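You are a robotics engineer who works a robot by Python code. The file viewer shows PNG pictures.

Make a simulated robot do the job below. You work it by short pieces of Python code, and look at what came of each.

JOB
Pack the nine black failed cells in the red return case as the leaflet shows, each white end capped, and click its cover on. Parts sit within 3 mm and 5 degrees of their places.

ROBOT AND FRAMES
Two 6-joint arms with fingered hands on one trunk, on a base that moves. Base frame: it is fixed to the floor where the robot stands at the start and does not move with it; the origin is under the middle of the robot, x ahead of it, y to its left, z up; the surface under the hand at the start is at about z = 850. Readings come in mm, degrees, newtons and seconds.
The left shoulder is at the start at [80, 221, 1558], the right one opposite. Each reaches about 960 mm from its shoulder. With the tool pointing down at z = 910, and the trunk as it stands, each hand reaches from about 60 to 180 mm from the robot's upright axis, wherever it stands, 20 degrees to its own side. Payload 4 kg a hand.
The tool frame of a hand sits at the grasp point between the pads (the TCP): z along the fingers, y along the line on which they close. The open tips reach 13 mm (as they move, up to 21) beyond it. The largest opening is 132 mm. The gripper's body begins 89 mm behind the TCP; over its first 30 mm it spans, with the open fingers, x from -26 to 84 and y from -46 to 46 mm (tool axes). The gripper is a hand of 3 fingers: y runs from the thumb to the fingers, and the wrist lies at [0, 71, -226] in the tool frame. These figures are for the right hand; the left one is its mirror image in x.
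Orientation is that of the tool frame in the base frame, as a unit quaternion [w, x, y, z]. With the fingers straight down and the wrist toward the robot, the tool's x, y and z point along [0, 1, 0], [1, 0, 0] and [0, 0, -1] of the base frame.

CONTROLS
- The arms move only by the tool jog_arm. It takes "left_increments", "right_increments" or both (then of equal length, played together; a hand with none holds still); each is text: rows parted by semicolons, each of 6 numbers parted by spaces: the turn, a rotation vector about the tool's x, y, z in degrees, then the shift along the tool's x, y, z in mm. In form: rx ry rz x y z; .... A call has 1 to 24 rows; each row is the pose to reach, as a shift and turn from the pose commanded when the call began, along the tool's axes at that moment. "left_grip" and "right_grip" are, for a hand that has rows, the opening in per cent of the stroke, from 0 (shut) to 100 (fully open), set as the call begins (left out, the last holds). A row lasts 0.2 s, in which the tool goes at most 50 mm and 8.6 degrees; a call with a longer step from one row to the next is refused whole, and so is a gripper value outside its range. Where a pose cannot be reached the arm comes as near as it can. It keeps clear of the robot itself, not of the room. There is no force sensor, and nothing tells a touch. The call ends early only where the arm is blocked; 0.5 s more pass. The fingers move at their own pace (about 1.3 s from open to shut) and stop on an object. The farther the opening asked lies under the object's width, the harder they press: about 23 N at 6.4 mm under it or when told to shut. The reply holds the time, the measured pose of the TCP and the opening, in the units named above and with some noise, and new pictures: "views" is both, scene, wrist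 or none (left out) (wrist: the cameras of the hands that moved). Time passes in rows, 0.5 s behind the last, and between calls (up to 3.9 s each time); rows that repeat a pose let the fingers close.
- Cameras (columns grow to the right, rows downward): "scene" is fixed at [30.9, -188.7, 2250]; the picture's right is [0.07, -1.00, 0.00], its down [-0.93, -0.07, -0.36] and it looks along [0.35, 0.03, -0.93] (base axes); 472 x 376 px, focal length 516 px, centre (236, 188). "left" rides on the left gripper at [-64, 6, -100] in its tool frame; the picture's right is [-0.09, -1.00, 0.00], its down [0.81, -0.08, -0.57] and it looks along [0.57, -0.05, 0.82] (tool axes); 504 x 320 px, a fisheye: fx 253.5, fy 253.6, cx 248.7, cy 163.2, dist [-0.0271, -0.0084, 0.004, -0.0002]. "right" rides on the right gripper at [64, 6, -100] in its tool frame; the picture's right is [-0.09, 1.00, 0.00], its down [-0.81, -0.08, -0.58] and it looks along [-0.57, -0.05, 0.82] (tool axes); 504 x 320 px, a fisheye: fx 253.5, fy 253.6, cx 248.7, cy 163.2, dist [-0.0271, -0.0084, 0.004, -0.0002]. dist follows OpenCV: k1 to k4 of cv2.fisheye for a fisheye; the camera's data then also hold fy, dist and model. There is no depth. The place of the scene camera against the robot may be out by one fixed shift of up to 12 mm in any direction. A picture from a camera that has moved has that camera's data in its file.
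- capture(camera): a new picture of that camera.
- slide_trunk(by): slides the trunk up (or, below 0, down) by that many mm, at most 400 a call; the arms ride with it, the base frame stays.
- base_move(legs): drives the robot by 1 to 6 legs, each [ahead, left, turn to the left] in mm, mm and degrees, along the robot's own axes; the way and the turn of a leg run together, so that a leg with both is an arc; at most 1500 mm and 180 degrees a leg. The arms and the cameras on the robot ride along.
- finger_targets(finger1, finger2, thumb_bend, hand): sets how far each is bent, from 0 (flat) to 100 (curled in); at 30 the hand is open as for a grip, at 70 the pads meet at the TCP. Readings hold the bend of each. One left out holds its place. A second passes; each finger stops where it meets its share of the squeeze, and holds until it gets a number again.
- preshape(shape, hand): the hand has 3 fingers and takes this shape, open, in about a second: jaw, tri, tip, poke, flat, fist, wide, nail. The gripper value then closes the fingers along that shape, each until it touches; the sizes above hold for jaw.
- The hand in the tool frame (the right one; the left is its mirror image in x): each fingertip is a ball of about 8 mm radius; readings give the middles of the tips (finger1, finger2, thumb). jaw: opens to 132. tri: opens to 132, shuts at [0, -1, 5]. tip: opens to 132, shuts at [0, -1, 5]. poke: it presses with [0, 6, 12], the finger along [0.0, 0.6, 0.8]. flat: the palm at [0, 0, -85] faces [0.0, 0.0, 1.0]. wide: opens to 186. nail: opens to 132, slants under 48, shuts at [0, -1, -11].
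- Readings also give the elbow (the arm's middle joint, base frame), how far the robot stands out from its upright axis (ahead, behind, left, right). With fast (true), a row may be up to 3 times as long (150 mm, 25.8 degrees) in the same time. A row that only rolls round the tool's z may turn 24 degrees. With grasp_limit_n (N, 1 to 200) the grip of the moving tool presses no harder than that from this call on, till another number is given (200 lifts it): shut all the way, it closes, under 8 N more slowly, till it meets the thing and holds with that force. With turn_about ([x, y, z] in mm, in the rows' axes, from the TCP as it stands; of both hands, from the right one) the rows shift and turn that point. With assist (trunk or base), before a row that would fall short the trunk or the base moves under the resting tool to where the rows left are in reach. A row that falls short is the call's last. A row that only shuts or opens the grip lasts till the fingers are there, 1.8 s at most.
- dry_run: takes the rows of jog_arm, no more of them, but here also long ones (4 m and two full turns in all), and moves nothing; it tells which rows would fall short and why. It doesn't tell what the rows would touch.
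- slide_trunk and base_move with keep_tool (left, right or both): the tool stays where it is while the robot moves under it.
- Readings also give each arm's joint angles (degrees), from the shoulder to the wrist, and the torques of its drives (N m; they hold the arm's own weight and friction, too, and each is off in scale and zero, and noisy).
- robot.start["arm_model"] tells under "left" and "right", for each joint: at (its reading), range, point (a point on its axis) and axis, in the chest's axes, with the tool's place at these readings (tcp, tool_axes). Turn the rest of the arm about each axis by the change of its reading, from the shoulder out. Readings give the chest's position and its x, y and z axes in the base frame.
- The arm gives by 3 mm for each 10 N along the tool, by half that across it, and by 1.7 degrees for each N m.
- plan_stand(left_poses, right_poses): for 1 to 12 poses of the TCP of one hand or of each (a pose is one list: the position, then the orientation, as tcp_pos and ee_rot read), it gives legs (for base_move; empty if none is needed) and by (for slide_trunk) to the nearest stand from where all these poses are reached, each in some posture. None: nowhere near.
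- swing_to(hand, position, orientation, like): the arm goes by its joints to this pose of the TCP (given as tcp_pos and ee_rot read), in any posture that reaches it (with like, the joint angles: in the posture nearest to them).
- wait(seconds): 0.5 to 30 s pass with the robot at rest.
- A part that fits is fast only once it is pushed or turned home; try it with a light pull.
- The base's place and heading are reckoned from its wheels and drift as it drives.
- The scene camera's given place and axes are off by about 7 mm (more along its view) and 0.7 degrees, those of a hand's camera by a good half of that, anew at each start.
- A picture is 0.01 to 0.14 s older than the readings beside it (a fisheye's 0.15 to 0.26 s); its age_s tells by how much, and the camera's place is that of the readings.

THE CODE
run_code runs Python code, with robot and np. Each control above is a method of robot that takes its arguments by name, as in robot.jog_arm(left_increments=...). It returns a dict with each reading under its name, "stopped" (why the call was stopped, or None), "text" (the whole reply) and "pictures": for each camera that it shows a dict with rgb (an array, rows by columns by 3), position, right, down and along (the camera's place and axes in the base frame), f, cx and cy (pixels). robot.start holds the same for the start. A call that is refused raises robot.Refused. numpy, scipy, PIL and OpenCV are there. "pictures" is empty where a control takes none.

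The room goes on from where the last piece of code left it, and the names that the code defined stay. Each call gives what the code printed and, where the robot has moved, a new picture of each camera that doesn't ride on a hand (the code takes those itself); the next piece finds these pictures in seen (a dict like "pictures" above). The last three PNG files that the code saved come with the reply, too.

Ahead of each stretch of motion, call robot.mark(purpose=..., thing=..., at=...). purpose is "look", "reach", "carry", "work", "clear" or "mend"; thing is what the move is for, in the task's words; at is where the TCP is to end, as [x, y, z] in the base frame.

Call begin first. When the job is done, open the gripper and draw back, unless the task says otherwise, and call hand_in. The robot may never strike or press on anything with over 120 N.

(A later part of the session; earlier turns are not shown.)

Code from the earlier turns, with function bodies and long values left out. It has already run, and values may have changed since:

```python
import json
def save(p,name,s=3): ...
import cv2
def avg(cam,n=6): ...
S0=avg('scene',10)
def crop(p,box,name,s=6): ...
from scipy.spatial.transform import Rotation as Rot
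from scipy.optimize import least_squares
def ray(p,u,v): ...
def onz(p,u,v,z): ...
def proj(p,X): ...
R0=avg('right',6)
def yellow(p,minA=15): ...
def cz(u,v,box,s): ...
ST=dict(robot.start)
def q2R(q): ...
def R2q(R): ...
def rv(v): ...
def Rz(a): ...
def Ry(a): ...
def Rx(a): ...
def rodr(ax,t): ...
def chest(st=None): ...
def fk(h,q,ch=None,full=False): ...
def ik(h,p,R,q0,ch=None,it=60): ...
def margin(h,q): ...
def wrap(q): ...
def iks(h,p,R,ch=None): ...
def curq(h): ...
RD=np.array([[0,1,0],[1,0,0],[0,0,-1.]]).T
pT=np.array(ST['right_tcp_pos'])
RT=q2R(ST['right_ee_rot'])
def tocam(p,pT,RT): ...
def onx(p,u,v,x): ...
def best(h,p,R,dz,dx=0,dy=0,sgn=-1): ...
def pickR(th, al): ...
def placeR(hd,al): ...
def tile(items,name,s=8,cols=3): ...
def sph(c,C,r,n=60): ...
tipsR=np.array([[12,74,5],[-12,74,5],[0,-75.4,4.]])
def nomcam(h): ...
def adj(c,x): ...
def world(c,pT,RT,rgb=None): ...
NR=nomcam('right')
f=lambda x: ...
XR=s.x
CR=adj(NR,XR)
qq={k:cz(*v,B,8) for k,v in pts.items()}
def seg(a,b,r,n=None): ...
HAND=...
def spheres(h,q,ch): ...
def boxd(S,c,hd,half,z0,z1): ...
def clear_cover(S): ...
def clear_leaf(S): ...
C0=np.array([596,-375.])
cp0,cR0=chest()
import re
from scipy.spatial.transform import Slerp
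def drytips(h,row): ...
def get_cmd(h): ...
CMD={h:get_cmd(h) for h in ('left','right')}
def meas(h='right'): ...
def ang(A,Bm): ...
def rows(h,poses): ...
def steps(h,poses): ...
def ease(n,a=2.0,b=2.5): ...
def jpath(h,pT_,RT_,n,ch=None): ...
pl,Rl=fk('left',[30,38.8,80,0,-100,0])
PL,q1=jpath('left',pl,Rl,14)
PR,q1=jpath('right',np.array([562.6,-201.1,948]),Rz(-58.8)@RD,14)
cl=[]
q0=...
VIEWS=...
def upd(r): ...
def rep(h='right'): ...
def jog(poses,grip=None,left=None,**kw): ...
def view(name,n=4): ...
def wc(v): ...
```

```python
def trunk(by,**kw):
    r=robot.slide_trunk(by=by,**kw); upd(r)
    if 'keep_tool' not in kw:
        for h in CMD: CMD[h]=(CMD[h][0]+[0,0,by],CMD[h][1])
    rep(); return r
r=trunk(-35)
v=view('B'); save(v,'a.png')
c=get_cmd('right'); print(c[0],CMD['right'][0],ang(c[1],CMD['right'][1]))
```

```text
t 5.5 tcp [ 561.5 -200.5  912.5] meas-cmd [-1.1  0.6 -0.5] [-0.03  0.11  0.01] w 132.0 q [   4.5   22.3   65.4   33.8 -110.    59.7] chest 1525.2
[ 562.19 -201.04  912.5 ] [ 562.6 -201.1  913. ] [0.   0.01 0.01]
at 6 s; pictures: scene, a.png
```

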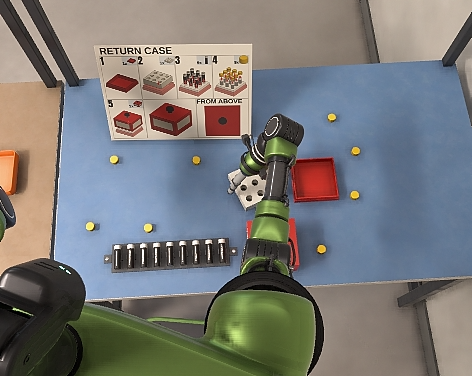

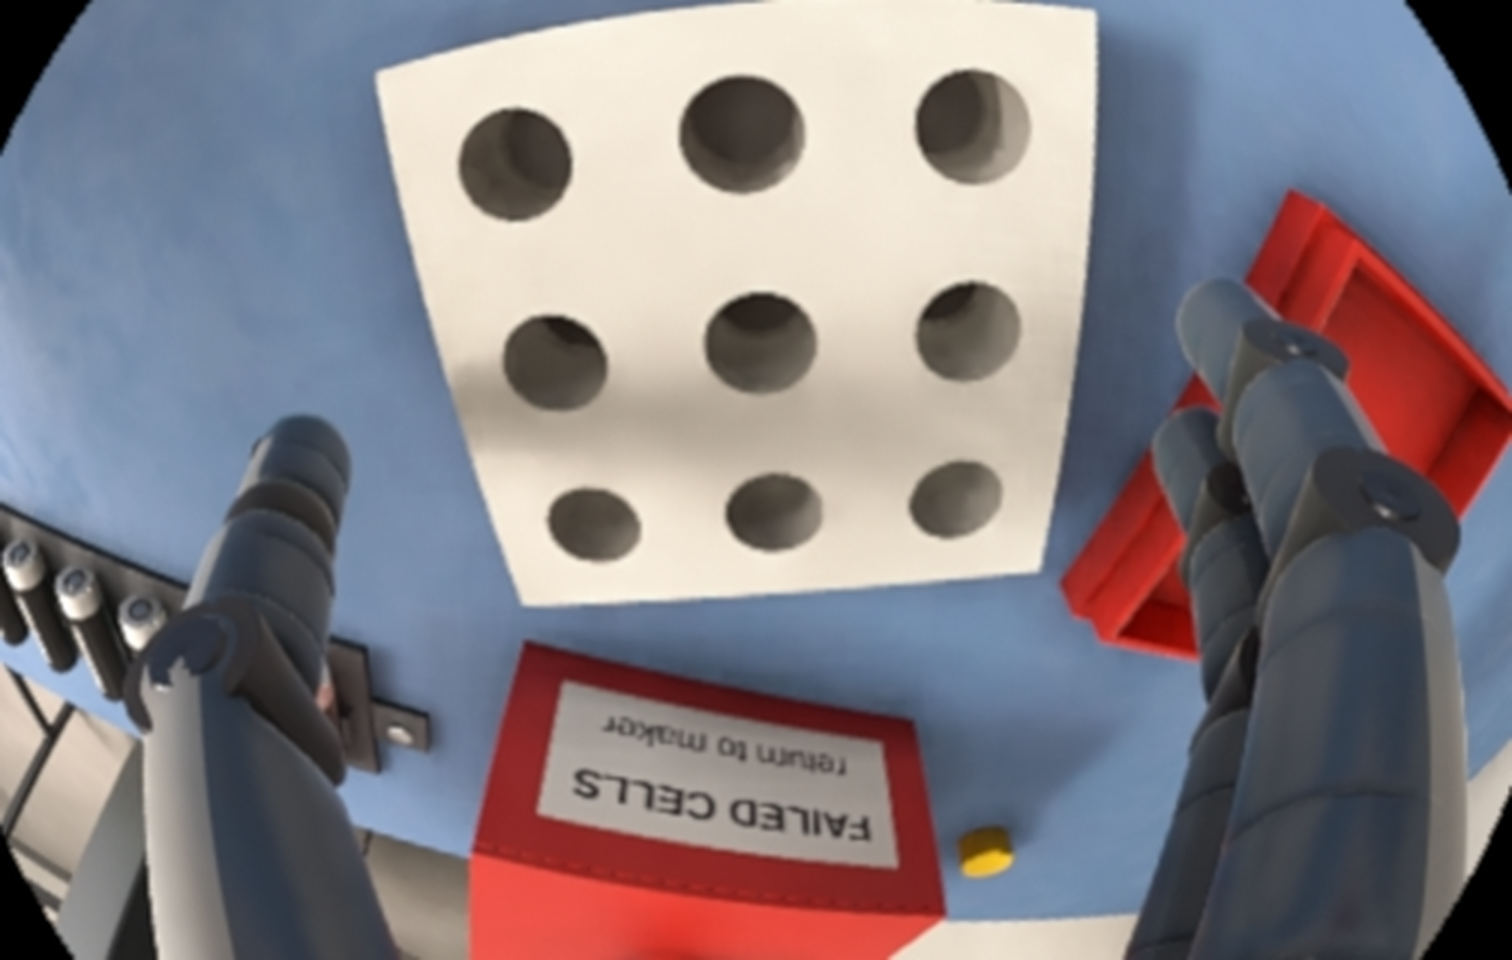

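```python
from scipy.ndimage import map_coordinates, gaussian_filter1d
def polymask(polys,s=3):
    m=np.zeros((320,504),np.uint8)
    for pl_ in polys: cv2.fillPoly(m,[np.round(np.array(pl_)/s).astype(np.int32)],1)
    return m
yy,xx=np.mgrid[:320,:504]
BORDER=((np.hypot(xx-248.7,yy-163.2)>262)|(xx<3)|(xx>500)|(yy<3)|(yy>316)).astype(np.uint8)
MOPEN=polymask([[(1165,320),(1190,270),(1250,265),(1360,340),(1400,440),(1475,520),(1480,960),(1110,960),(1180,690),(1140,440),(1185,395)],[(300,400),(360,440),(350,780),(410,960),(135,960),(115,660),(180,590),(245,420)]])|BORDER
def line3(a,b,step=3,trim=2.5):
    a=np.array(a,float); b=np.array(b,float); L=np.linalg.norm(b-a)
    return a,b
def L3(a,b,n=30,t0=0.03,t1=0.97):
    a=np.array(a,float); b=np.array(b,float); t=np.linspace(t0,t1,n)[:,None]
    X=a+(b-a)*t; return X,X+(b-a)/np.linalg.norm(b-a)*0.05
def C3(c,r,n=24,a0=0,a1=360,M=np.eye(3)):
    t=np.radians(a0+(a1-a0)*(np.arange(n)+.5)/n)
    f=lambda t: np.array(c)+r*np.c_[np.cos(t),np.sin(t),0*t]@M.T
    return f(t),f(t+0.005)
def sq(cx,cy,hd,half,z):
    return [np.array([cx,cy,z])+Rz(hd)@[a*half,b*half,0] for a,b in [(-1,1),(1,1),(1,-1),(-1,-1)]]  # near-left, far-left, far-right, near-right
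def findedge(img,U,N,w,mask=None,thr=4,col=None):
    s=np.arange(-w-2,w+2.01,0.25)
    G=U[:,None,:]+s[None,:,None]*N[:,None,:]
    T=np.c_[-N[:,1],N[:,0]]
    prof=0
    for o in (-0.7,0,0.7):
        Go=G+o*T[:,None,:]
        prof=prof+np.stack([map_coordinates(img[...,c],[Go[...,1],Go[...,0]],order=1,mode='nearest') for c in range(3)],-1)/3
    d=gaussian_filter1d(prof,2.5,axis=1,order=1)*4
    g=np.linalg.norm(d,axis=2) if col is None else np.maximum(d@np.array(col),0)
    gw=g*np.exp(-0.5*(s/(w*0.9))**2)
    pk=np.zeros_like(g,bool); pk[:,1:-1]=(g[:,1:-1]>=g[:,:-2])&(g[:,1:-1]>g[:,2:]); pk[:,np.abs(s)>w]=False
    gw=np.where(pk,gw,0); k=np.clip(gw.argmax(1),1,len(s)-2); i=np.arange(len(U))
    a,b,c=g[i,k-1],g[i,k],g[i,k+1]
    off=s[k]+0.25*0.5*(a-c)/np.minimum(a-2*b+c,-1e-9)
    ok=(gw[i,k]>0)&(b>thr)
    ui=np.clip(np.round(U).astype(int),0,[img.shape[1]-1,img.shape[0]-1])
    ok&=(U[:,0]>1)&(U[:,0]<img.shape[1]-2)&(U[:,1]>1)&(U[:,1]<img.shape[0]-2)
    if mask is not None: ok&=mask[ui[:,1],ui[:,0]]==0
    return U+off[:,None]*N,ok
def UN(cam,XX):
    U=proj(cam,XX[0]); T=proj(cam,XX[1])-U; T/=np.maximum(np.linalg.norm(T,axis=1),1e-12)[:,None]
    return U,np.c_[T[:,1],-T[:,0]]
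def fitedges(par,free,items,prior=None,ws=(5,3,2,1.5),extra=None,sig=0.5,verbose=True,thr=4):
    # items: (img,mask,camfun(par),featfun(par,cam)->list of (X,X2))
    par=dict(par); par0=dict(par); prior=prior or {}
    def mk(x):
        p=dict(par); p.update(zip(free,x)); return p
    def feats(it,p):
        cam=it[2](p); F=it[3](p,cam)
        return UN(cam,(np.vstack([f[0] for f in F]),np.vstack([f[1] for f in F])))
    for w in ws:
        obs=[]
        for it in items:
            U,N=feats(it,par); E,ok=findedge(it[0],U,N,w,it[1],thr); obs.append((E,N,ok))
        def res(x):
            p=mk(x); out=[]
            for it,(E,N,ok) in zip(items,obs):
                U,_=feats(it,p); r=((U-E)*N).sum(1)[ok]/sig
                k=max(0.6,w/3)/sig*0.7
                out.append(np.sign(r)*k*np.sqrt(np.log1p((r/k)**2)+1e-12))
            out.append([(p[k]-m)/s_ for k,(m,s_) in prior.items()])
            if extra: out.append(extra(p))
            return np.concatenate(out)
        s=least_squares(res,[par[k] for k in free],diff_step=None,method='lm',max_nfev=12*(len(free)+1))
        par=mk(s.x)
    info=[]
    for it,(E,N,ok) in zip(items,obs):
        U,_=feats(it,par); r=((U-E)*N).sum(1)
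        info.append(dict(U=U,E=E,ok=ok,r=r))
    if verbose: print('edges',[(int(i['ok'].sum()),round(float(np.median(np.abs(i['r'][i['ok']]))),2) if i['ok'].any() else None) for i in info])
    try: sd=dict(zip(free,np.sqrt(np.diag(np.linalg.inv(s.jac.T@s.jac)))))
    except Exception: sd={}
    return par,info,sd
def show(par,keys,sd=None): print(', '.join('%s %.2f'%(k,par[k])+('(%.2f)'%sd[k] if sd and k in sd else '') for k in keys))
CK=['c%d'%i for i in range(6)]
def camv(v,i=None):
    def f(p):
        c=adj(NR,np.array([p[k] for k in CK])); pT_,RT_=v['pT'],v['RT']
        if i is not None:
            pT_=pT_+[p['v%s_%d'%(i,k)] for k in range(3)]; RT_=rv([p['v%s_%d'%(i,k)] for k in range(3,6)])@RT_
        return world(c,pT_,RT_)
    return f
def f_ins(p,cam):
    c=sq(p['ix'],p['iy'],p['ih'],p['iw'],p['iz']); F=[L3(c[k],c[(k+1)%4]) for k in range(4)]
    for a in (-1,0,1):
        for b in (-1,0,1): F.append(C3(np.array([p['ix'],p['iy'],p['iz']])+Rz(p['ih'])@[a*p['ip'],b*p['ip'],0],p['ir'],16))
    return F
def f_base0(p,cam):
    lo=sq(p['bx'],p['by'],p['bh'],p['bo'],p['zt']); st=sq(p['bx'],p['by'],p['bh'],p['bo'],p['zt']+p['bs'])
    to=sq(p['bx'],p['by'],p['bh'],p['bu'],p['zt']+p['bz']); ti=sq(p['bx'],p['by'],p['bh'],p['bi'],p['zt']+p['bz']); fl=sq(p['bx'],p['by'],p['bh'],p['bi'],p['zt']+p['bf'])
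    return lo,st,to,ti,fl
def f_baseS(p,cam):
    lo,st,to,ti,fl=f_base0(p,cam)
    return [L3(lo[0],lo[1]),L3(to[2],to[3]),L3(to[3],to[0],t1=.9),L3(ti[0],ti[1]),L3(ti[1],ti[2]),L3(st[1],st[2],t1=.7),L3(lo[0],st[0],3,.2,.8),L3(lo[1],st[1],3,.2,.8),L3(fl[2],fl[3],15,.1,.9)]
def f_baseA(p,cam):
    lo,st,to,ti,fl=f_base0(p,cam)
    return [L3(lo[0],lo[1]),L3(to[1],to[2],t0=.1),L3(to[2],to[3]),L3(to[3],to[0]),L3(ti[0],ti[1]),L3(lo[0],st[0],3,.2,.8),L3(lo[1],st[1],3,.2,.8),L3(fl[2],fl[3],15,.1,.9),L3(ti[3],ti[0])]
def f_cov(p,cam):
    lo=sq(p['kx'],p['ky'],p['kh'],p['kw'],p['zt']); hi=sq(p['kx'],p['ky'],p['kh'],p['kw'],p['zt']+p['kz'])
    return [L3(lo[1],lo[2]),L3(lo[1],hi[1],15),L3(lo[2],hi[2],15),L3(hi[1],hi[2]),L3(hi[0],hi[1],15),L3(hi[2],hi[3],15)]
par=dict(zip(CK,XR)); par.update(ix=562.6,iy=-201.1,ih=-58.8,iw=58,iz=885,ip=37,ir=9.7,bx=595.5,by=-374.5,bh=8.5,bo=65,bs=13,bu=62,bi=59,bz=24,bf=4,zt=850,kx=376,ky=-262,kh=9,kw=65,kz=72)
for i in range(3):
    for k in range(6): par['v%d_%d'%(i,k)]=0.
def tipres(p): return ((proj(adj(NR,np.array([p[k] for k in CK])),tipsR)-obs_t)/1.0).ravel()
obs_t=np.array([[406.8,107.3],[397.8,149.6],[102.3,152.3]])
prior={k:(0,s_) for k,s_ in zip(CK,[4,4,8,.4,.4,.4])}
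for i in range(3):
    for k in range(6): prior['v%d_%d'%(i,k)]=(0,0.4 if k<3 else 0.08)
VK=['v%d_%d'%(i,k) for i in range(3) for k in range(6)]
IK=['ix','iy','ih','iw','iz','ip','ir']
par,info,sd=fitedges(par,CK+IK+VK,[(VIEWS[i]['rgb'],MOPEN,camv(VIEWS[i],i),f_ins) for i in range(3)],prior,ws=(9,5,3,1.5),extra=tipres)
show(par,CK+IK,sd); show(par,VK); print(tipres(par))
tile([(VIEWS[i]['rgb'],(0,0,504,320),[UN(camv(VIEWS[i],i)(par),f)[0] for f in f_ins(par,0)+(f_baseS if i==0 else f_baseA)(par,0)+f_cov(par,0)]) for i in (0,1)],'a.png',3,1)
```

```text
edges [(225, 0.06), (249, 0.09), (247, 0.07)]
c0 -2.10(0.42), c1 1.95(0.32), c2 13.05(0.51), c3 -0.57(0.07), c4 0.33(0.14), c5 -0.11(0.17), ix 561.65(0.72), iy -202.03(0.56), ih -58.96(0.21), iw 59.21(0.86), iz 881.81(2.10), ip 37.30(0.54), ir 9.78(0.14)
v0_0 -0.18, v0_1 0.13, v0_2 -0.05, v0_3 0.05, v0_4 0.00, v0_5 0.02, v1_0 -0.38, v1_1 -0.06, v1_2 -0.02, v1_3 -0.03, v1_4 0.05, v1_5 0.00, v2_0 0.55, v2_1 -0.07, v2_2 0.08, v2_3 -0.02, v2_4 -0.01, v2_5 -0.02
[-0.06 -0.31 -0.49  0.18  0.48  0.78]
Traceback (most recent call last):
  File "code14", line 115, in <module>
    tile([(VIEWS[i]['rgb'],(0,0,504,320),[UN(camv(VIEWS[i],i)(par),f)[0] for f in f_ins(par,0)+(f_baseS if i==0 else f_baseA)(par,0)+f_cov(par,0)]) for i in (0,1)],'a.png',3,1)
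    ~~~~^^^^^^^^^^^^^^^^^^^^^^^^^^^^^^^^^^^^^^^^^^^^^^^^^^^^^^^^^^^^^^^^^^^^^^^^^^^^^^^^^^^^^^^^^^^^^^^^^^^^^^^^^^^^^^^^^^^^^^^^^^^^^^^^^^^^^^^^^^^^^^^^^^^^^^^^^^^^^^^^^^^^^^^^
  File "code8", line 6, in tile
    im=np.clip(p['rgb'],0,255).astype(np.uint8)[y0:y1,x0:x1]
               ~^^^^^^^
IndexError: only integers, slices (`:`), ellipsis (`...`), numpy.newaxis (`None`) and integer or boolean arrays are valid indices
at 6 s; pictures: none, as the robot has not moved
```

```python
def overlay(v,cam,F,box=(0,0,504,320)): return (v,box,np.vstack([UN(cam,f)[0] for f in F]))
par.update(zt=848,bo=66,bu=63,bi=60,kw=66)
tile([overlay(VIEWS[0],camv(VIEWS[0],0)(par),f_baseS(par,0),(170,150,340,290)),overlay(VIEWS[1],camv(VIEWS[1],1)(par),f_baseA(par,0),(334,45,504,210)),overlay(VIEWS[1],camv(VIEWS[1],1)(par),f_cov(par,0),(150,180,320,320)),overlay(VIEWS[2],camv(VIEWS[2],2)(par),f_baseA(par,0),(334,55,504,225))],'a.png',4,2)
```

```text
at 6 s; pictures: a.png
```

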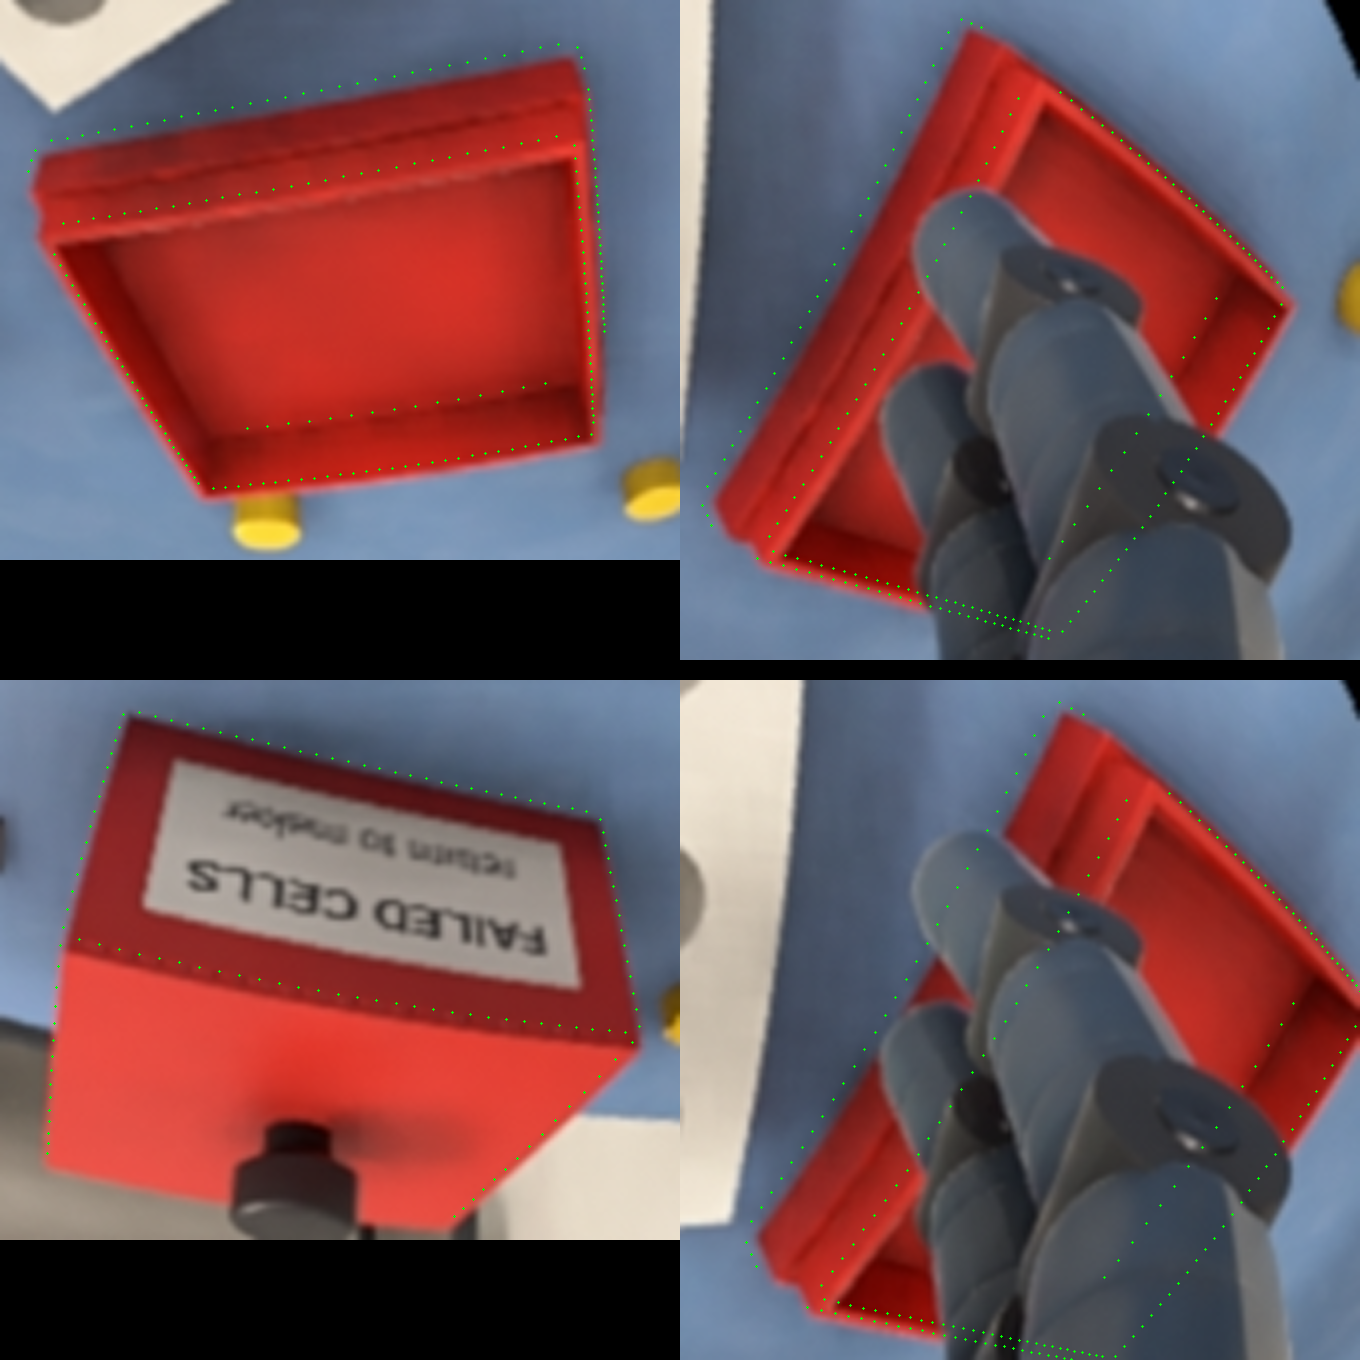

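```python
cor=[(0,0,0,qq['b0']),(0,0,1,qq['b1']),(0,1,0,qq['s0']),(0,1,1,qq['s1']),(0,2,0,qq['t0']),(0,2,2,qq['t2']),(0,2,3,qq['t3']),(0,3,0,qq['i0']),(0,3,1,qq['i1']),(0,4,2,qq['f2']),(0,4,3,qq['f3'])]
for a,b,uv in [(0,1,(970,27)),(0,0,(714,501)),(1,0,(730,536)),(2,0,(757,561)),(3,0,(778,555)),(3,1,(1043,104)),(2,2,(1294,303)),(1,1,(1005,45))]: cor.append((1,a,b,cz(uv[0]-680,uv[1],(334,45),4)))
for a,b,uv in [(0,1,(1065,712)),(0,0,(758,1240)),(3,1,(1151,805)),(3,0,(832,1307)),(2,0,(808,1313)),(1,1,(1108,735))]: cor.append((2,a,b,cz(uv[0]-680,uv[1]-680,(334,55),4)))
BK=['bx','by','bh','bo','bs','bu','bi','bz','bf','zt']; KK=['kx','ky','kh','kw','kz']
def rr(x):
    p=dict(par); p.update(zip(BK,x)); G=f_base0(p,0)
    return np.concatenate([proj(camv(VIEWS[i],i)(p),G[a][b])[0]-uv for i,a,b,uv in cor])
s=least_squares(rr,[par[k] for k in BK]); par.update(zip(BK,s.x)); show(par,BK); print(np.abs(s.fun).max())
par,info,sd=fitedges(par,KK,[(VIEWS[i]['rgb'],MOPEN,camv(VIEWS[i],i),f_cov) for i in (1,2)],{},ws=(5,3,1.5)); show(par,KK,sd)
def f_all0(p,c): return f_ins(p,c)+f_baseS(p,c)+f_cov(p,c)[:2]
def f_all1(p,c): return f_ins(p,c)+f_baseA(p,c)+f_cov(p,c)
par,info,sd=fitedges(par,CK+IK+VK+BK+KK,[(VIEWS[i]['rgb'],MOPEN,camv(VIEWS[i],i),f_all1 if i else f_all0) for i in range(3)],prior,ws=(2,1.5,1.2),extra=tipres)
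show(par,CK+IK,sd); show(par,BK+KK,sd); show(par,VK); print(tipres(par))
tile([overlay(VIEWS[0],camv(VIEWS[0],0)(par),f_baseS(par,0),(170,150,340,290)),overlay(VIEWS[1],camv(VIEWS[1],1)(par),f_baseA(par,0),(334,45,504,210)),overlay(VIEWS[1],camv(VIEWS[1],1)(par),f_cov(par,0),(150,180,320,320)),overlay(VIEWS[2],camv(VIEWS[2],2)(par),f_baseA(par,0),(334,55,504,225))],'a.png',4,2)
```

```text
bx 595.54, by -378.15, bh 8.28, bo 65.55, bs 13.51, bu 62.69, bi 59.11, bz 25.57, bf 4.61, zt 848.62
1.101480783561442
edges [(120, 0.09), (103, 0.12)]
kx 374.80(0.15), ky -262.40(0.09), kh 8.25(0.09), kw 65.87(0.07), kz 74.46(0.09)
edges [(453, 0.1), (474, 0.09), (423, 0.09)]
c0 -2.35(0.40), c1 1.80(0.31), c2 13.03(0.50), c3 -0.64(0.06), c4 0.43(0.13), c5 -0.07(0.17), ix 561.66(0.71), iy -202.12(0.56), ih -58.96(0.21), iw 59.22(0.85), iz 881.77(2.09), ip 37.31(0.54), ir 9.79(0.14)
bx 596.26(0.72), by -378.66(3.09), bh 8.41(0.22), bo 65.42(1.00), bs 11.19(1.37), bu 63.75(0.96), bi 58.70(0.88), bz 26.05(0.45), bf 4.51(0.31), zt 847.44(2.66), kx 373.14(3.50), ky -263.13(1.54), kh 8.17(0.23), kw 66.36(0.99), kz 75.02(1.12)
v0_0 -0.19, v0_1 0.17, v0_2 -0.03, v0_3 -0.01, v0_4 0.04, v0_5 -0.02, v1_0 -0.40, v1_1 -0.06, v1_2 -0.06, v1_3 -0.04, v1_4 0.02, v1_5 -0.00, v2_0 0.58, v2_1 -0.12, v2_2 0.09, v2_3 -0.02, v2_4 -0.04, v2_5 0.02
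[-0.1  -0.3  -0.56  0.12  0.46  0.91]
at 6 s; pictures: a.png
```

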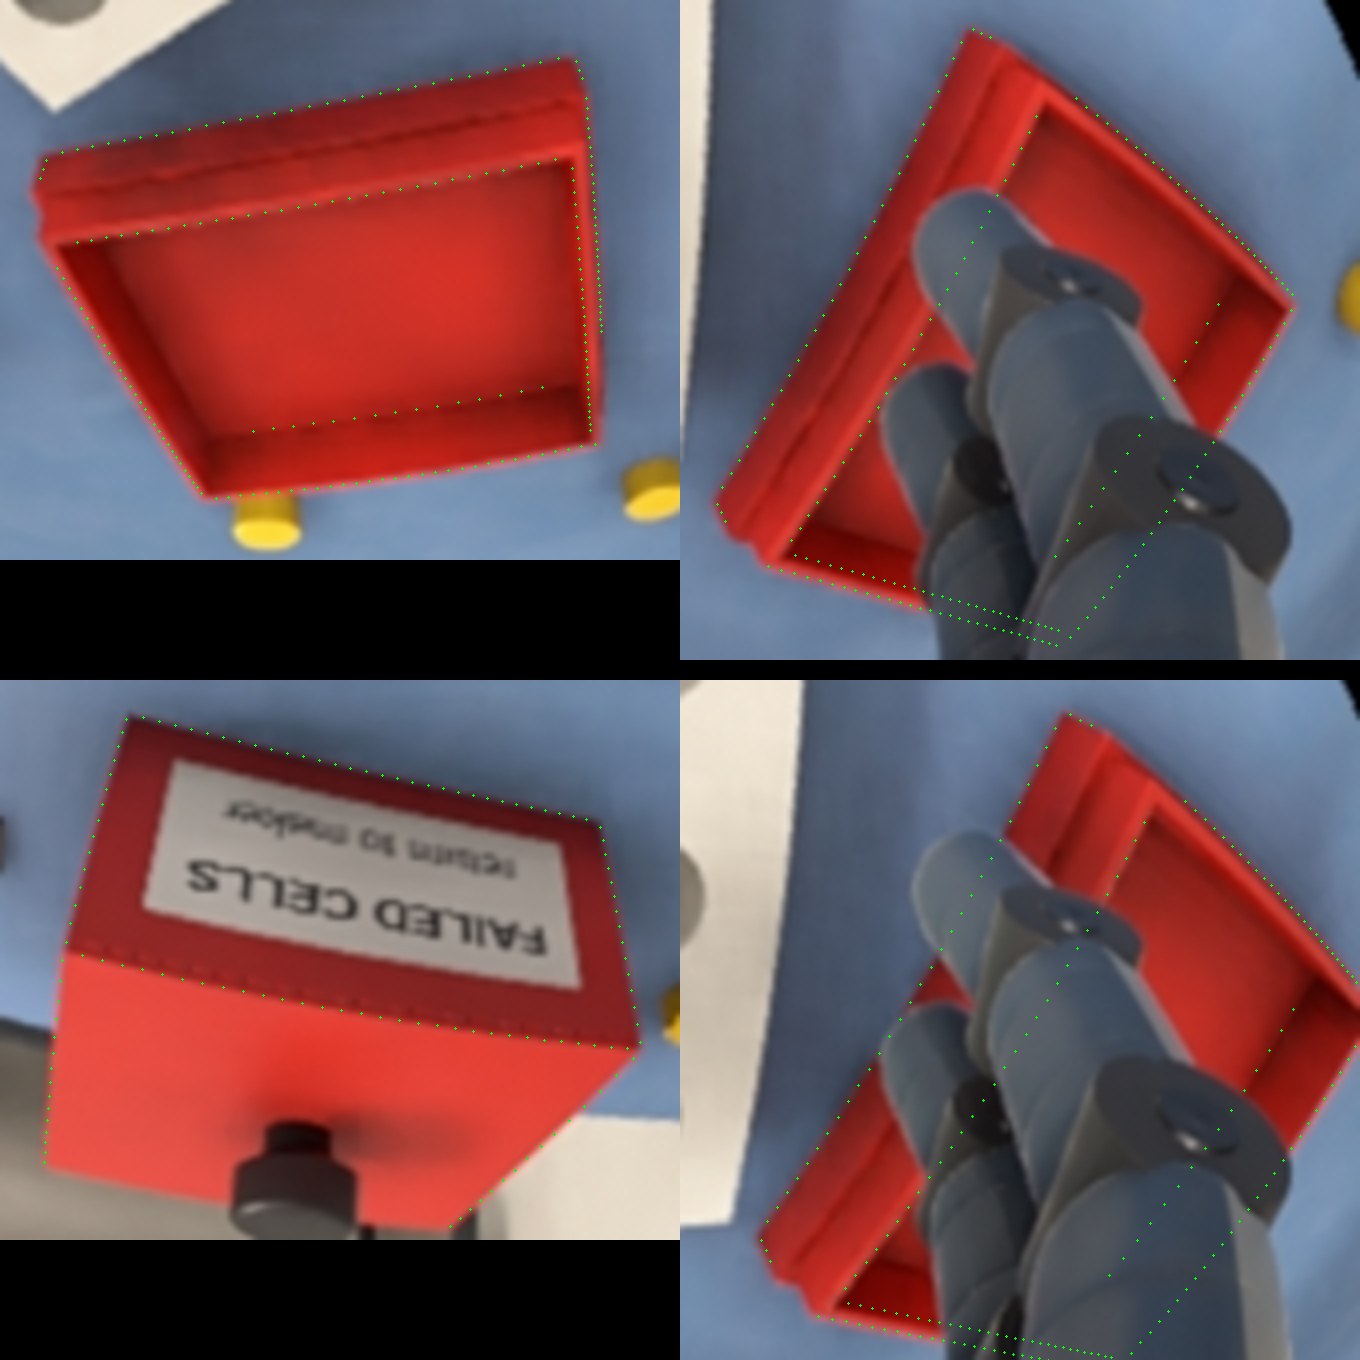

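```python
CR=adj(NR,np.array([par[k] for k in CK]))
def lin(p1,R1,n,h='right',start=None,a=1.5,b=2.0):
    p0,R0_=start or CMD[h]; d=Rot.from_matrix(R1@R0_.T).as_rotvec()
    return [(p0+(np.array(p1)-p0)*s,Rot.from_rotvec(d*s).as_matrix()@R0_) for s in ease(n,a,b)]
Rg=Rz(-58.96)@RD
pg=np.array([561.7,-202.1,885])+0.7*Rg[:,1]-np.array([-0.6,0.6,-0.3])
jog(lin(pg,Rg,3))
v=view('C'); save(v,'a.png')
i=3
for k in range(6): par['v%d_%d'%(i,k)]=0.; prior['v%d_%d'%(i,k)]=(0,0.4 if k<3 else 0.08)
VK=['v%d_%d'%(i,k) for i in range(4) for k in range(6)]
par,info,sd=fitedges(par,['v3_%d'%k for k in range(6)],[(v['rgb'],MOPEN,camv(v,3),f_ins)],prior,ws=(5,3))
par,info,sd=fitedges(par,CK+IK+VK+BK+KK,[(VIEWS[i]['rgb'],MOPEN,camv(VIEWS[i],i),f_all1 if i else f_all0) for i in range(4)],prior,ws=(1.5,1.2),extra=tipres)
show(par,CK+IK,sd); show(par,BK+KK,sd); show(par,VK); print(tipres(par))
```

```text
t 6.7 tcp [ 561.6 -202.8  884.6] meas-cmd [-1.06  0.5  -0.7 ] [-0.03  0.11  0.06] w 132.0 q [   4.8   23.4   58.9   32.7 -105.6   56.4] chest 1524.7
edges [(244, 0.12)]
edges [(455, 0.11), (474, 0.1), (423, 0.08), (345, 0.1)]
c0 -2.28(0.38), c1 1.84(0.30), c2 13.07(0.49), c3 -0.63(0.05), c4 0.41(0.13), c5 -0.08(0.17), ix 562.51(0.46), iy -201.44(0.42), ih -58.96(0.21), iw 58.06(0.46), iz 884.62(1.11), ip 36.59(0.29), ir 9.62(0.08)
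bx 596.25(0.68), by -375.51(1.70), bh 8.41(0.22), bo 64.60(0.56), bs 10.39(1.19), bu 62.76(0.53), bi 57.84(0.49), bz 25.56(0.28), bf 4.19(0.25), zt 850.26(1.40), kx 376.77(1.93), ky -261.56(1.07), kh 8.19(0.22), kw 65.30(0.54), kz 73.88(0.60)
v0_0 -0.15, v0_1 0.14, v0_2 -0.11, v0_3 -0.02, v0_4 0.04, v0_5 -0.04, v1_0 -0.46, v1_1 0.11, v1_2 -0.21, v1_3 -0.06, v1_4 0.03, v1_5 -0.02, v2_0 0.49, v2_1 0.04, v2_2 0.58, v2_3 -0.01, v2_4 -0.05, v2_5 -0.01, v3_0 0.12, v3_1 -0.30, v3_2 -0.26, v3_3 0.01, v3_4 -0.00, v3_5 0.06
[-0.07 -0.34 -0.53  0.11  0.41  0.85]
at 7 s; pictures: scene, a.png
```

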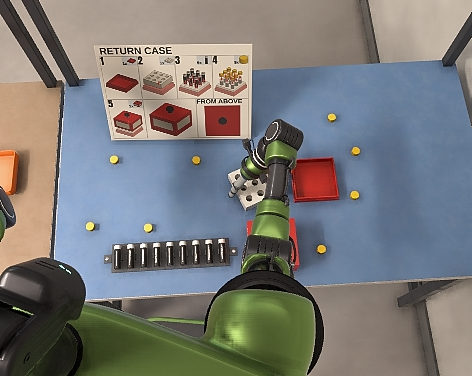

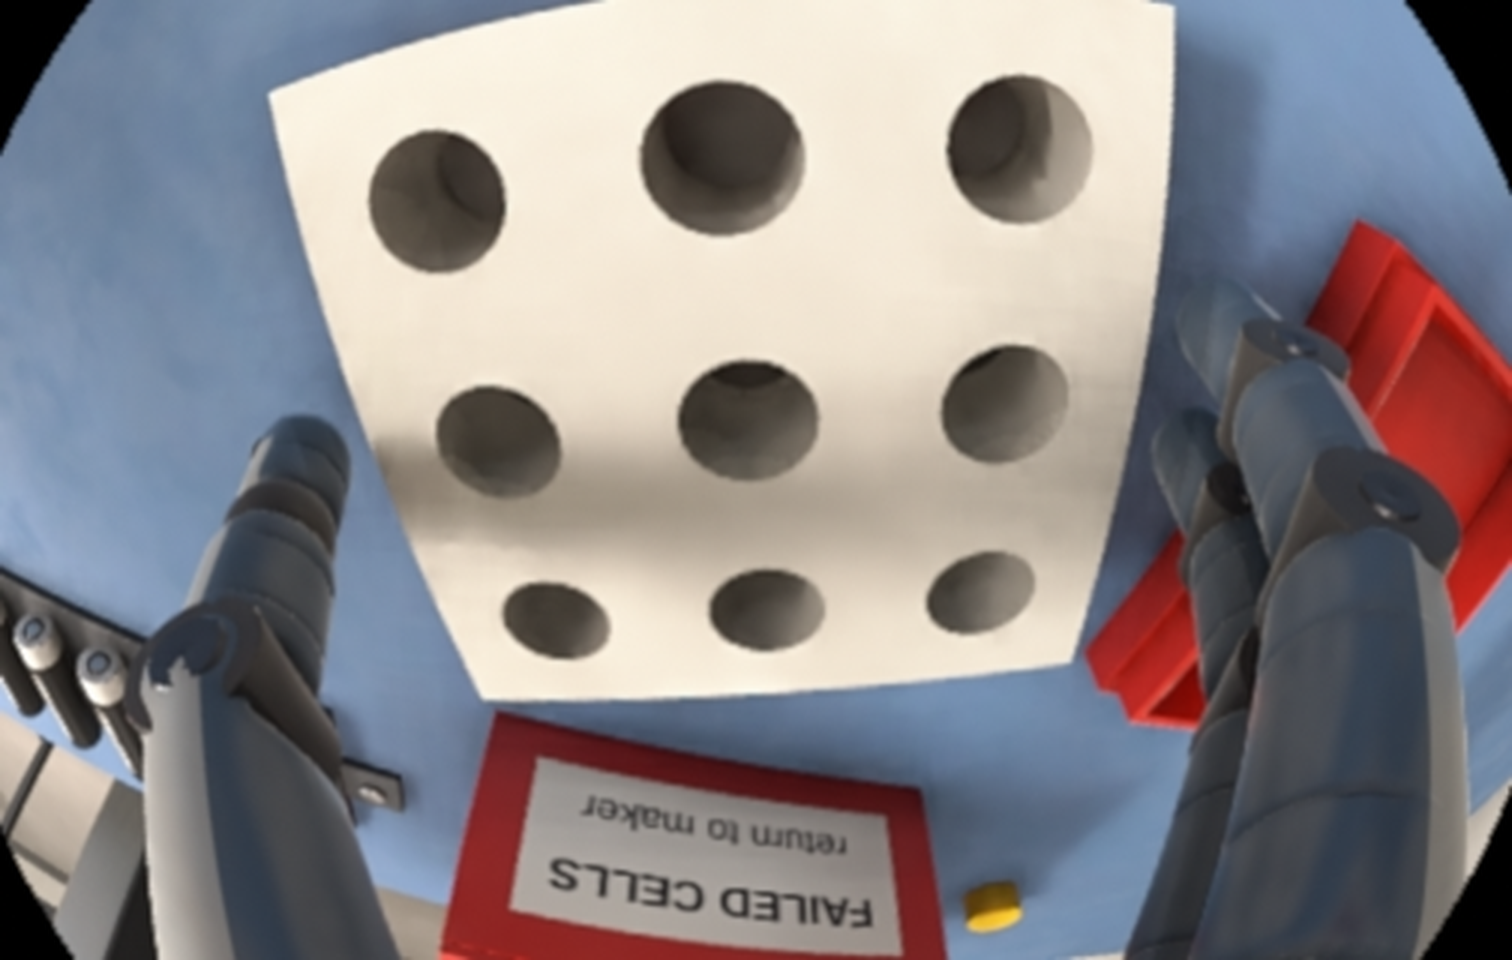

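```python
p,R=CMD['right']
jog([(p+[0.9,0.9,3.6],R)])
r=jog([CMD['right']],grip=0)
print(ST['right_fingertips'],ST['right_bend'])
v=view('D'); save(v,'a.png')
```

```text
t 7.4 tcp [ 564.4 -202.   888.7] meas-cmd [ 0.84  0.4  -0.2 ] [0.   0.   0.17] w 132.0 q [   4.7   23.4   59.4   32.8 -106.    56.8] chest 1524.7
t 9.2 tcp [ 564.5 -202.1  888.7] meas-cmd [ 0.94  0.3  -0.2 ] [0.   0.   0.17] w 110.6 q [   4.7   23.4   59.4   32.8 -106.    56.8] chest 1524.7
[[12.4, 63.1, 5.9], [-11.9, 63.2, 5.3], [0.0, -61.7, 5.1]] [37.0, 37.0, 37.0]
at 9 s; pictures: scene, a.png
```

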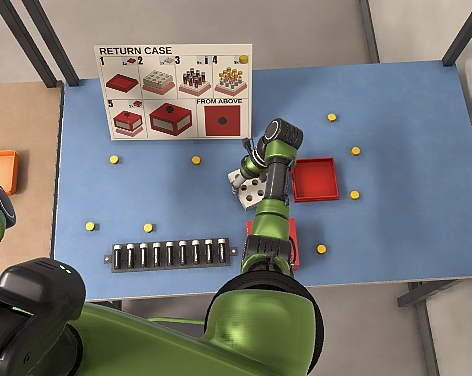

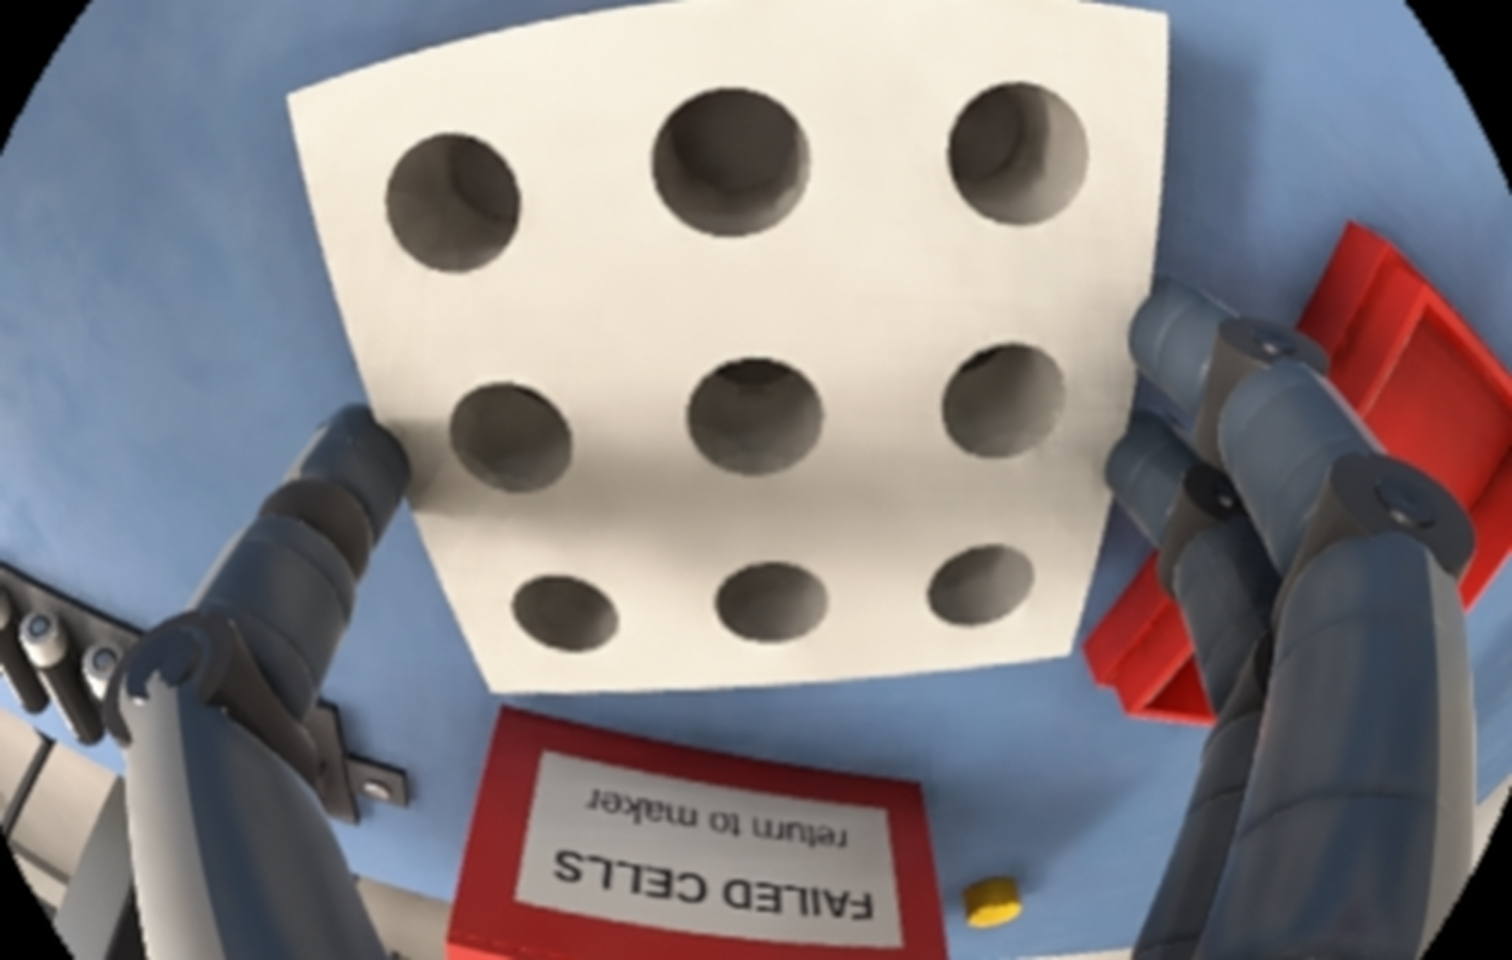

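```python
CR=adj(NR,np.array([par[k] for k in CK]))
MINS=polymask([[(1115,330),(1160,265),(1340,330),(1400,440),(1490,520),(1490,960),(1120,960),(1200,700),(1095,470),(1135,400)],[(350,395),(425,460),(335,700),(345,790),(400,960),(115,960),(95,690),(170,600),(300,430)]])|BORDER
def addv(i):
    for k in range(6): par['v%d_%d'%(i,k)]=0.; prior['v%d_%d'%(i,k)]=(0,0.4 if k<3 else 0.08)
    return ['v%d_%d'%(i,k) for k in range(6)]
k4=addv(4); v=VIEWS[4]
p2,info,sd=fitedges(par,k4,[(v['rgb'],MINS,camv(v,4),lambda p,c:f_baseA(p,c)+f_cov(p,c))],{k:(0,3 if i<3 else .05) for i,k in enumerate(k4)},ws=(3,1.5)); show(p2,k4,sd)
p3,info,sd=fitedges(p2,['ix','iy','iz','ih'],[(v['rgb'],MINS,camv(v,4),f_ins)],{},ws=(5,3,1.5)); show(p3,IK,sd)
tile([(v,(360,85,440,185),[proj(CR,sph(CR,C,8)) for C in v['tips']]),(v,(80,115,160,195),[proj(CR,sph(CR,C,8)) for C in v['tips']])],'a.png',9)
```

```text
edges [(105, 0.13)]
v4_0 -1.96(0.15), v4_1 0.29(0.11), v4_2 -1.10(0.13), v4_3 -0.01(0.04), v4_4 0.02(0.04), v4_5 0.03(0.04)
edges [(232, 0.1)]
ix 562.78(0.03), iy -201.47(0.03), ih -58.88(0.03), iw 58.06, iz 884.86(0.04), ip 36.59, ir 9.62
at 9 s; pictures: a.png
```

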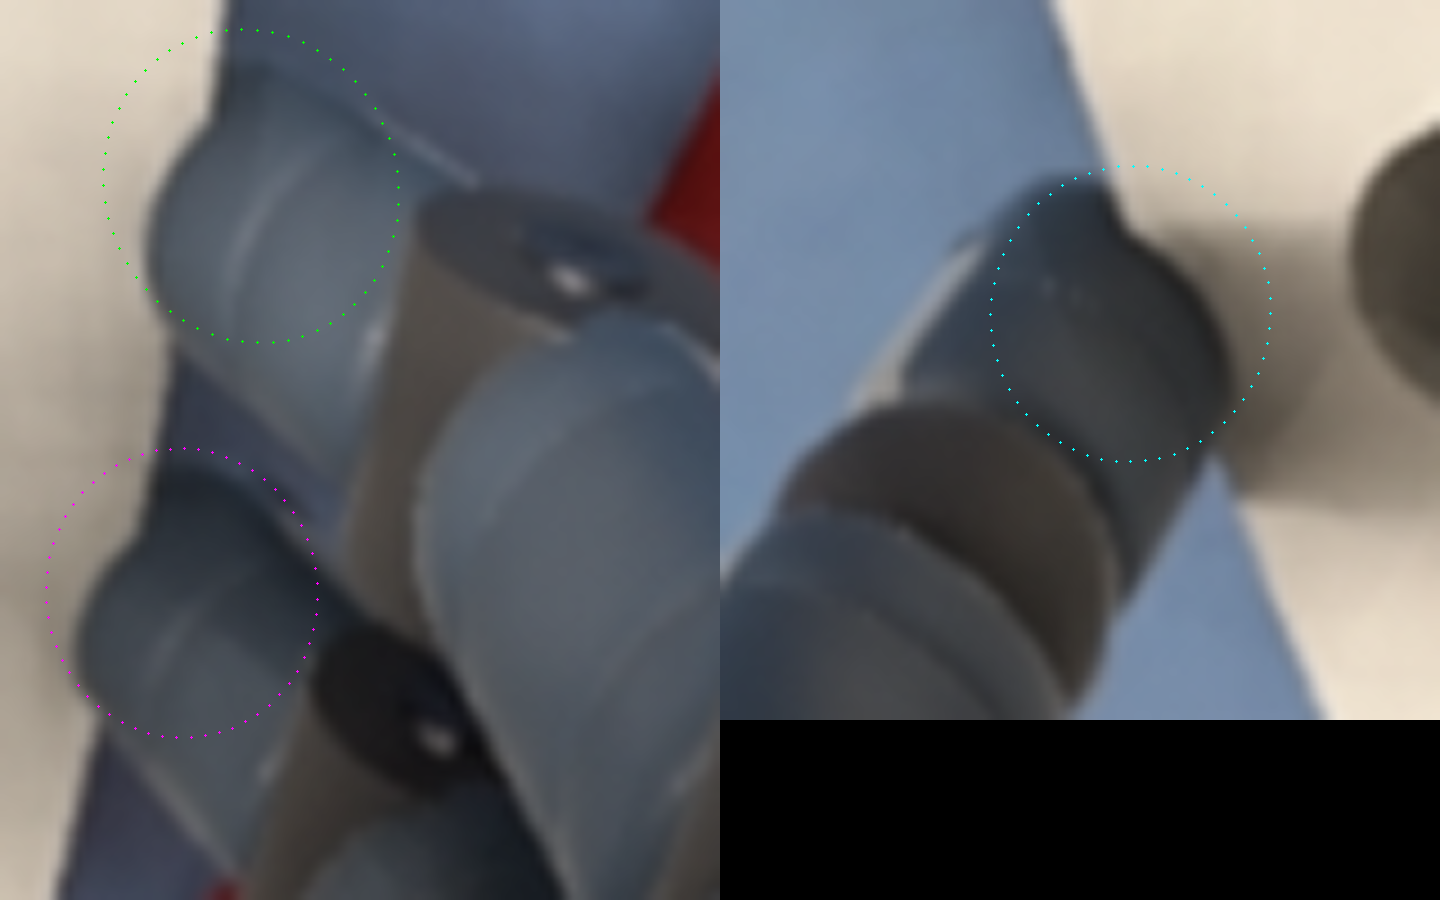

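```python
from scipy.special import comb
def bez(P_,t):
    P_=np.array(P_,float); n=len(P_)-1
    return sum(comb(n,i)*((1-t)**(n-i)*t**i)[:,None]*P_[i] for i in range(n+1))
def sstep(t,a,b):
    u=np.clip((t-a)/(b-a),0,1); return u*u*(3-2*u)
def retime(Ps,Rs,vmax=44,wmax=7.6,n=None,a=2.0,b=2.5,slow=None):
    dl=np.linalg.norm(np.diff(Ps,axis=0),axis=1); da=np.degrees((Rs[1:]*Rs[:-1].inv()).magnitude())
    c=(( dl/vmax)**4+(da/wmax)**4)**.25
    if slow is not None: c=np.maximum(c,dl/slow[1:])
    S=np.r_[0,np.cumsum(c+1e-9)]
    n=n or int(np.ceil(S[-1]+(a+b)/2))
    idx=np.interp(ease(n,a,b)*S[-1],S,np.arange(len(S))); sl=Slerp(np.arange(len(S)),Rs)
    return [(np.array([np.interp(i,np.arange(len(S)),Ps[:,k]) for k in range(3)]),sl(min(i,len(S)-1)).as_matrix()) for i in idx]
def curve(ctrl,R1,rot=(0.1,0.9),start=None,**kw):
    p0,R0_=start or CMD['right']; t=np.linspace(0,1,200)
    Ps=bez([p0]+list(ctrl),t); d=Rot.from_matrix(R1@R0_.T).as_rotvec()
    Rs=Rot.from_rotvec(sstep(t,*rot)[:,None]*d)*Rot.from_matrix(R0_)
    return retime(Ps,Rs,**kw)
def check(poses,h='right',ch=None,q0=None):
    q=curq(h) if q0 is None else q0; out=[]
    for p,R in poses:
        q,e=ik(h,p,R,q,ch); S=spheres(h,q,ch or chest())
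        out.append([*p,margin(h,q).min(),e,clear_cover(S),clear_leaf(S),(S[:,2]-S[:,3]).min()-850])
    return np.array(out),q
p0,R0_=CMD['right']
Rh=Rz(-81.7)@RD
ph=np.array([596.3+0.7,-374.0-1.2,p0[2]+33])
path=curve([p0+[0,0,32],p0+[0,0,46],p0+[5,-25,46],ph+[-8,50,8],ph+[0,0,4],ph],Rh,rot=(0.2,0.9),vmax=32)
print(check(path)[0],steps('right',path))
print(robot.dry_run(right_increments=rows('right',path+[(ph-[0,0,32],Rh)]))['text'][:200])
```

```text
[[ 563.57 -202.44  896.66    8.16    0.    101.22  137.01   51.66]
 [ 564.65 -207.77  918.82    4.5     0.    106.42  147.54   73.82]
 [ 569.98 -234.1   929.16    4.08    0.    111.41  149.41   84.16]
 [ 575.67 -262.56  930.71    5.33    0.    115.55  152.98   85.71]
 [ 581.42 -291.73  930.22    6.89    0.    119.06  162.7    85.22]
 [ 587.16 -321.4   928.73    8.65    0.01  122.06  178.03   83.73]
 [ 592.8  -351.47  926.36   10.59    0.01  126.55  197.49   81.36]
 [ 596.06 -369.63  924.     11.73    0.    131.52  209.78   79.  ]
 [ 597.   -375.2   921.9    12.28    0.    133.14  213.07   76.9 ]] (np.float64(30.690157251128927), np.float64(5.098135973899451))
every row is in reach
right fingertips at the last pose, as now bent (base frame): [[618.0, -436.0, 883.0], [594.0, -439.0, 883.0], [588.0, -314.0, 884.0]]
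at 9 s; pictures: scene
```

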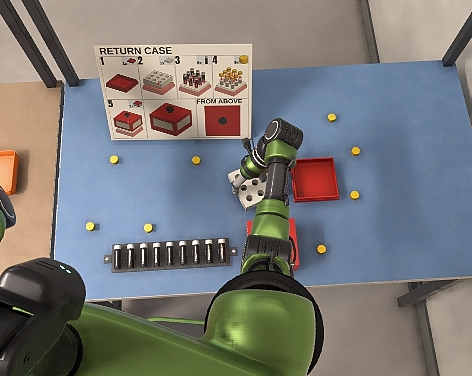

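```python
robot.mark(purpose='carry',thing='white insert into the red return case',at=[596,-375,892])
jog(path); print(ST['right_fingertips'])
v=view('E'); save(v,'a.png')
```

```text
t 12.0 tcp [ 597.8 -375.9  922. ] meas-cmd [ 0.8 -0.7  0.1] [ 0.12 -0.11 -0.04] w 110.0 q [  23.4   32.9   49.8   34.5 -103.6   60.1] chest 1525.0
[[12.4, 63.1, 5.9], [-11.9, 63.2, 5.3], [-1.0, -62.5, 3.8]]
at 12 s; pictures: scene, a.png
```

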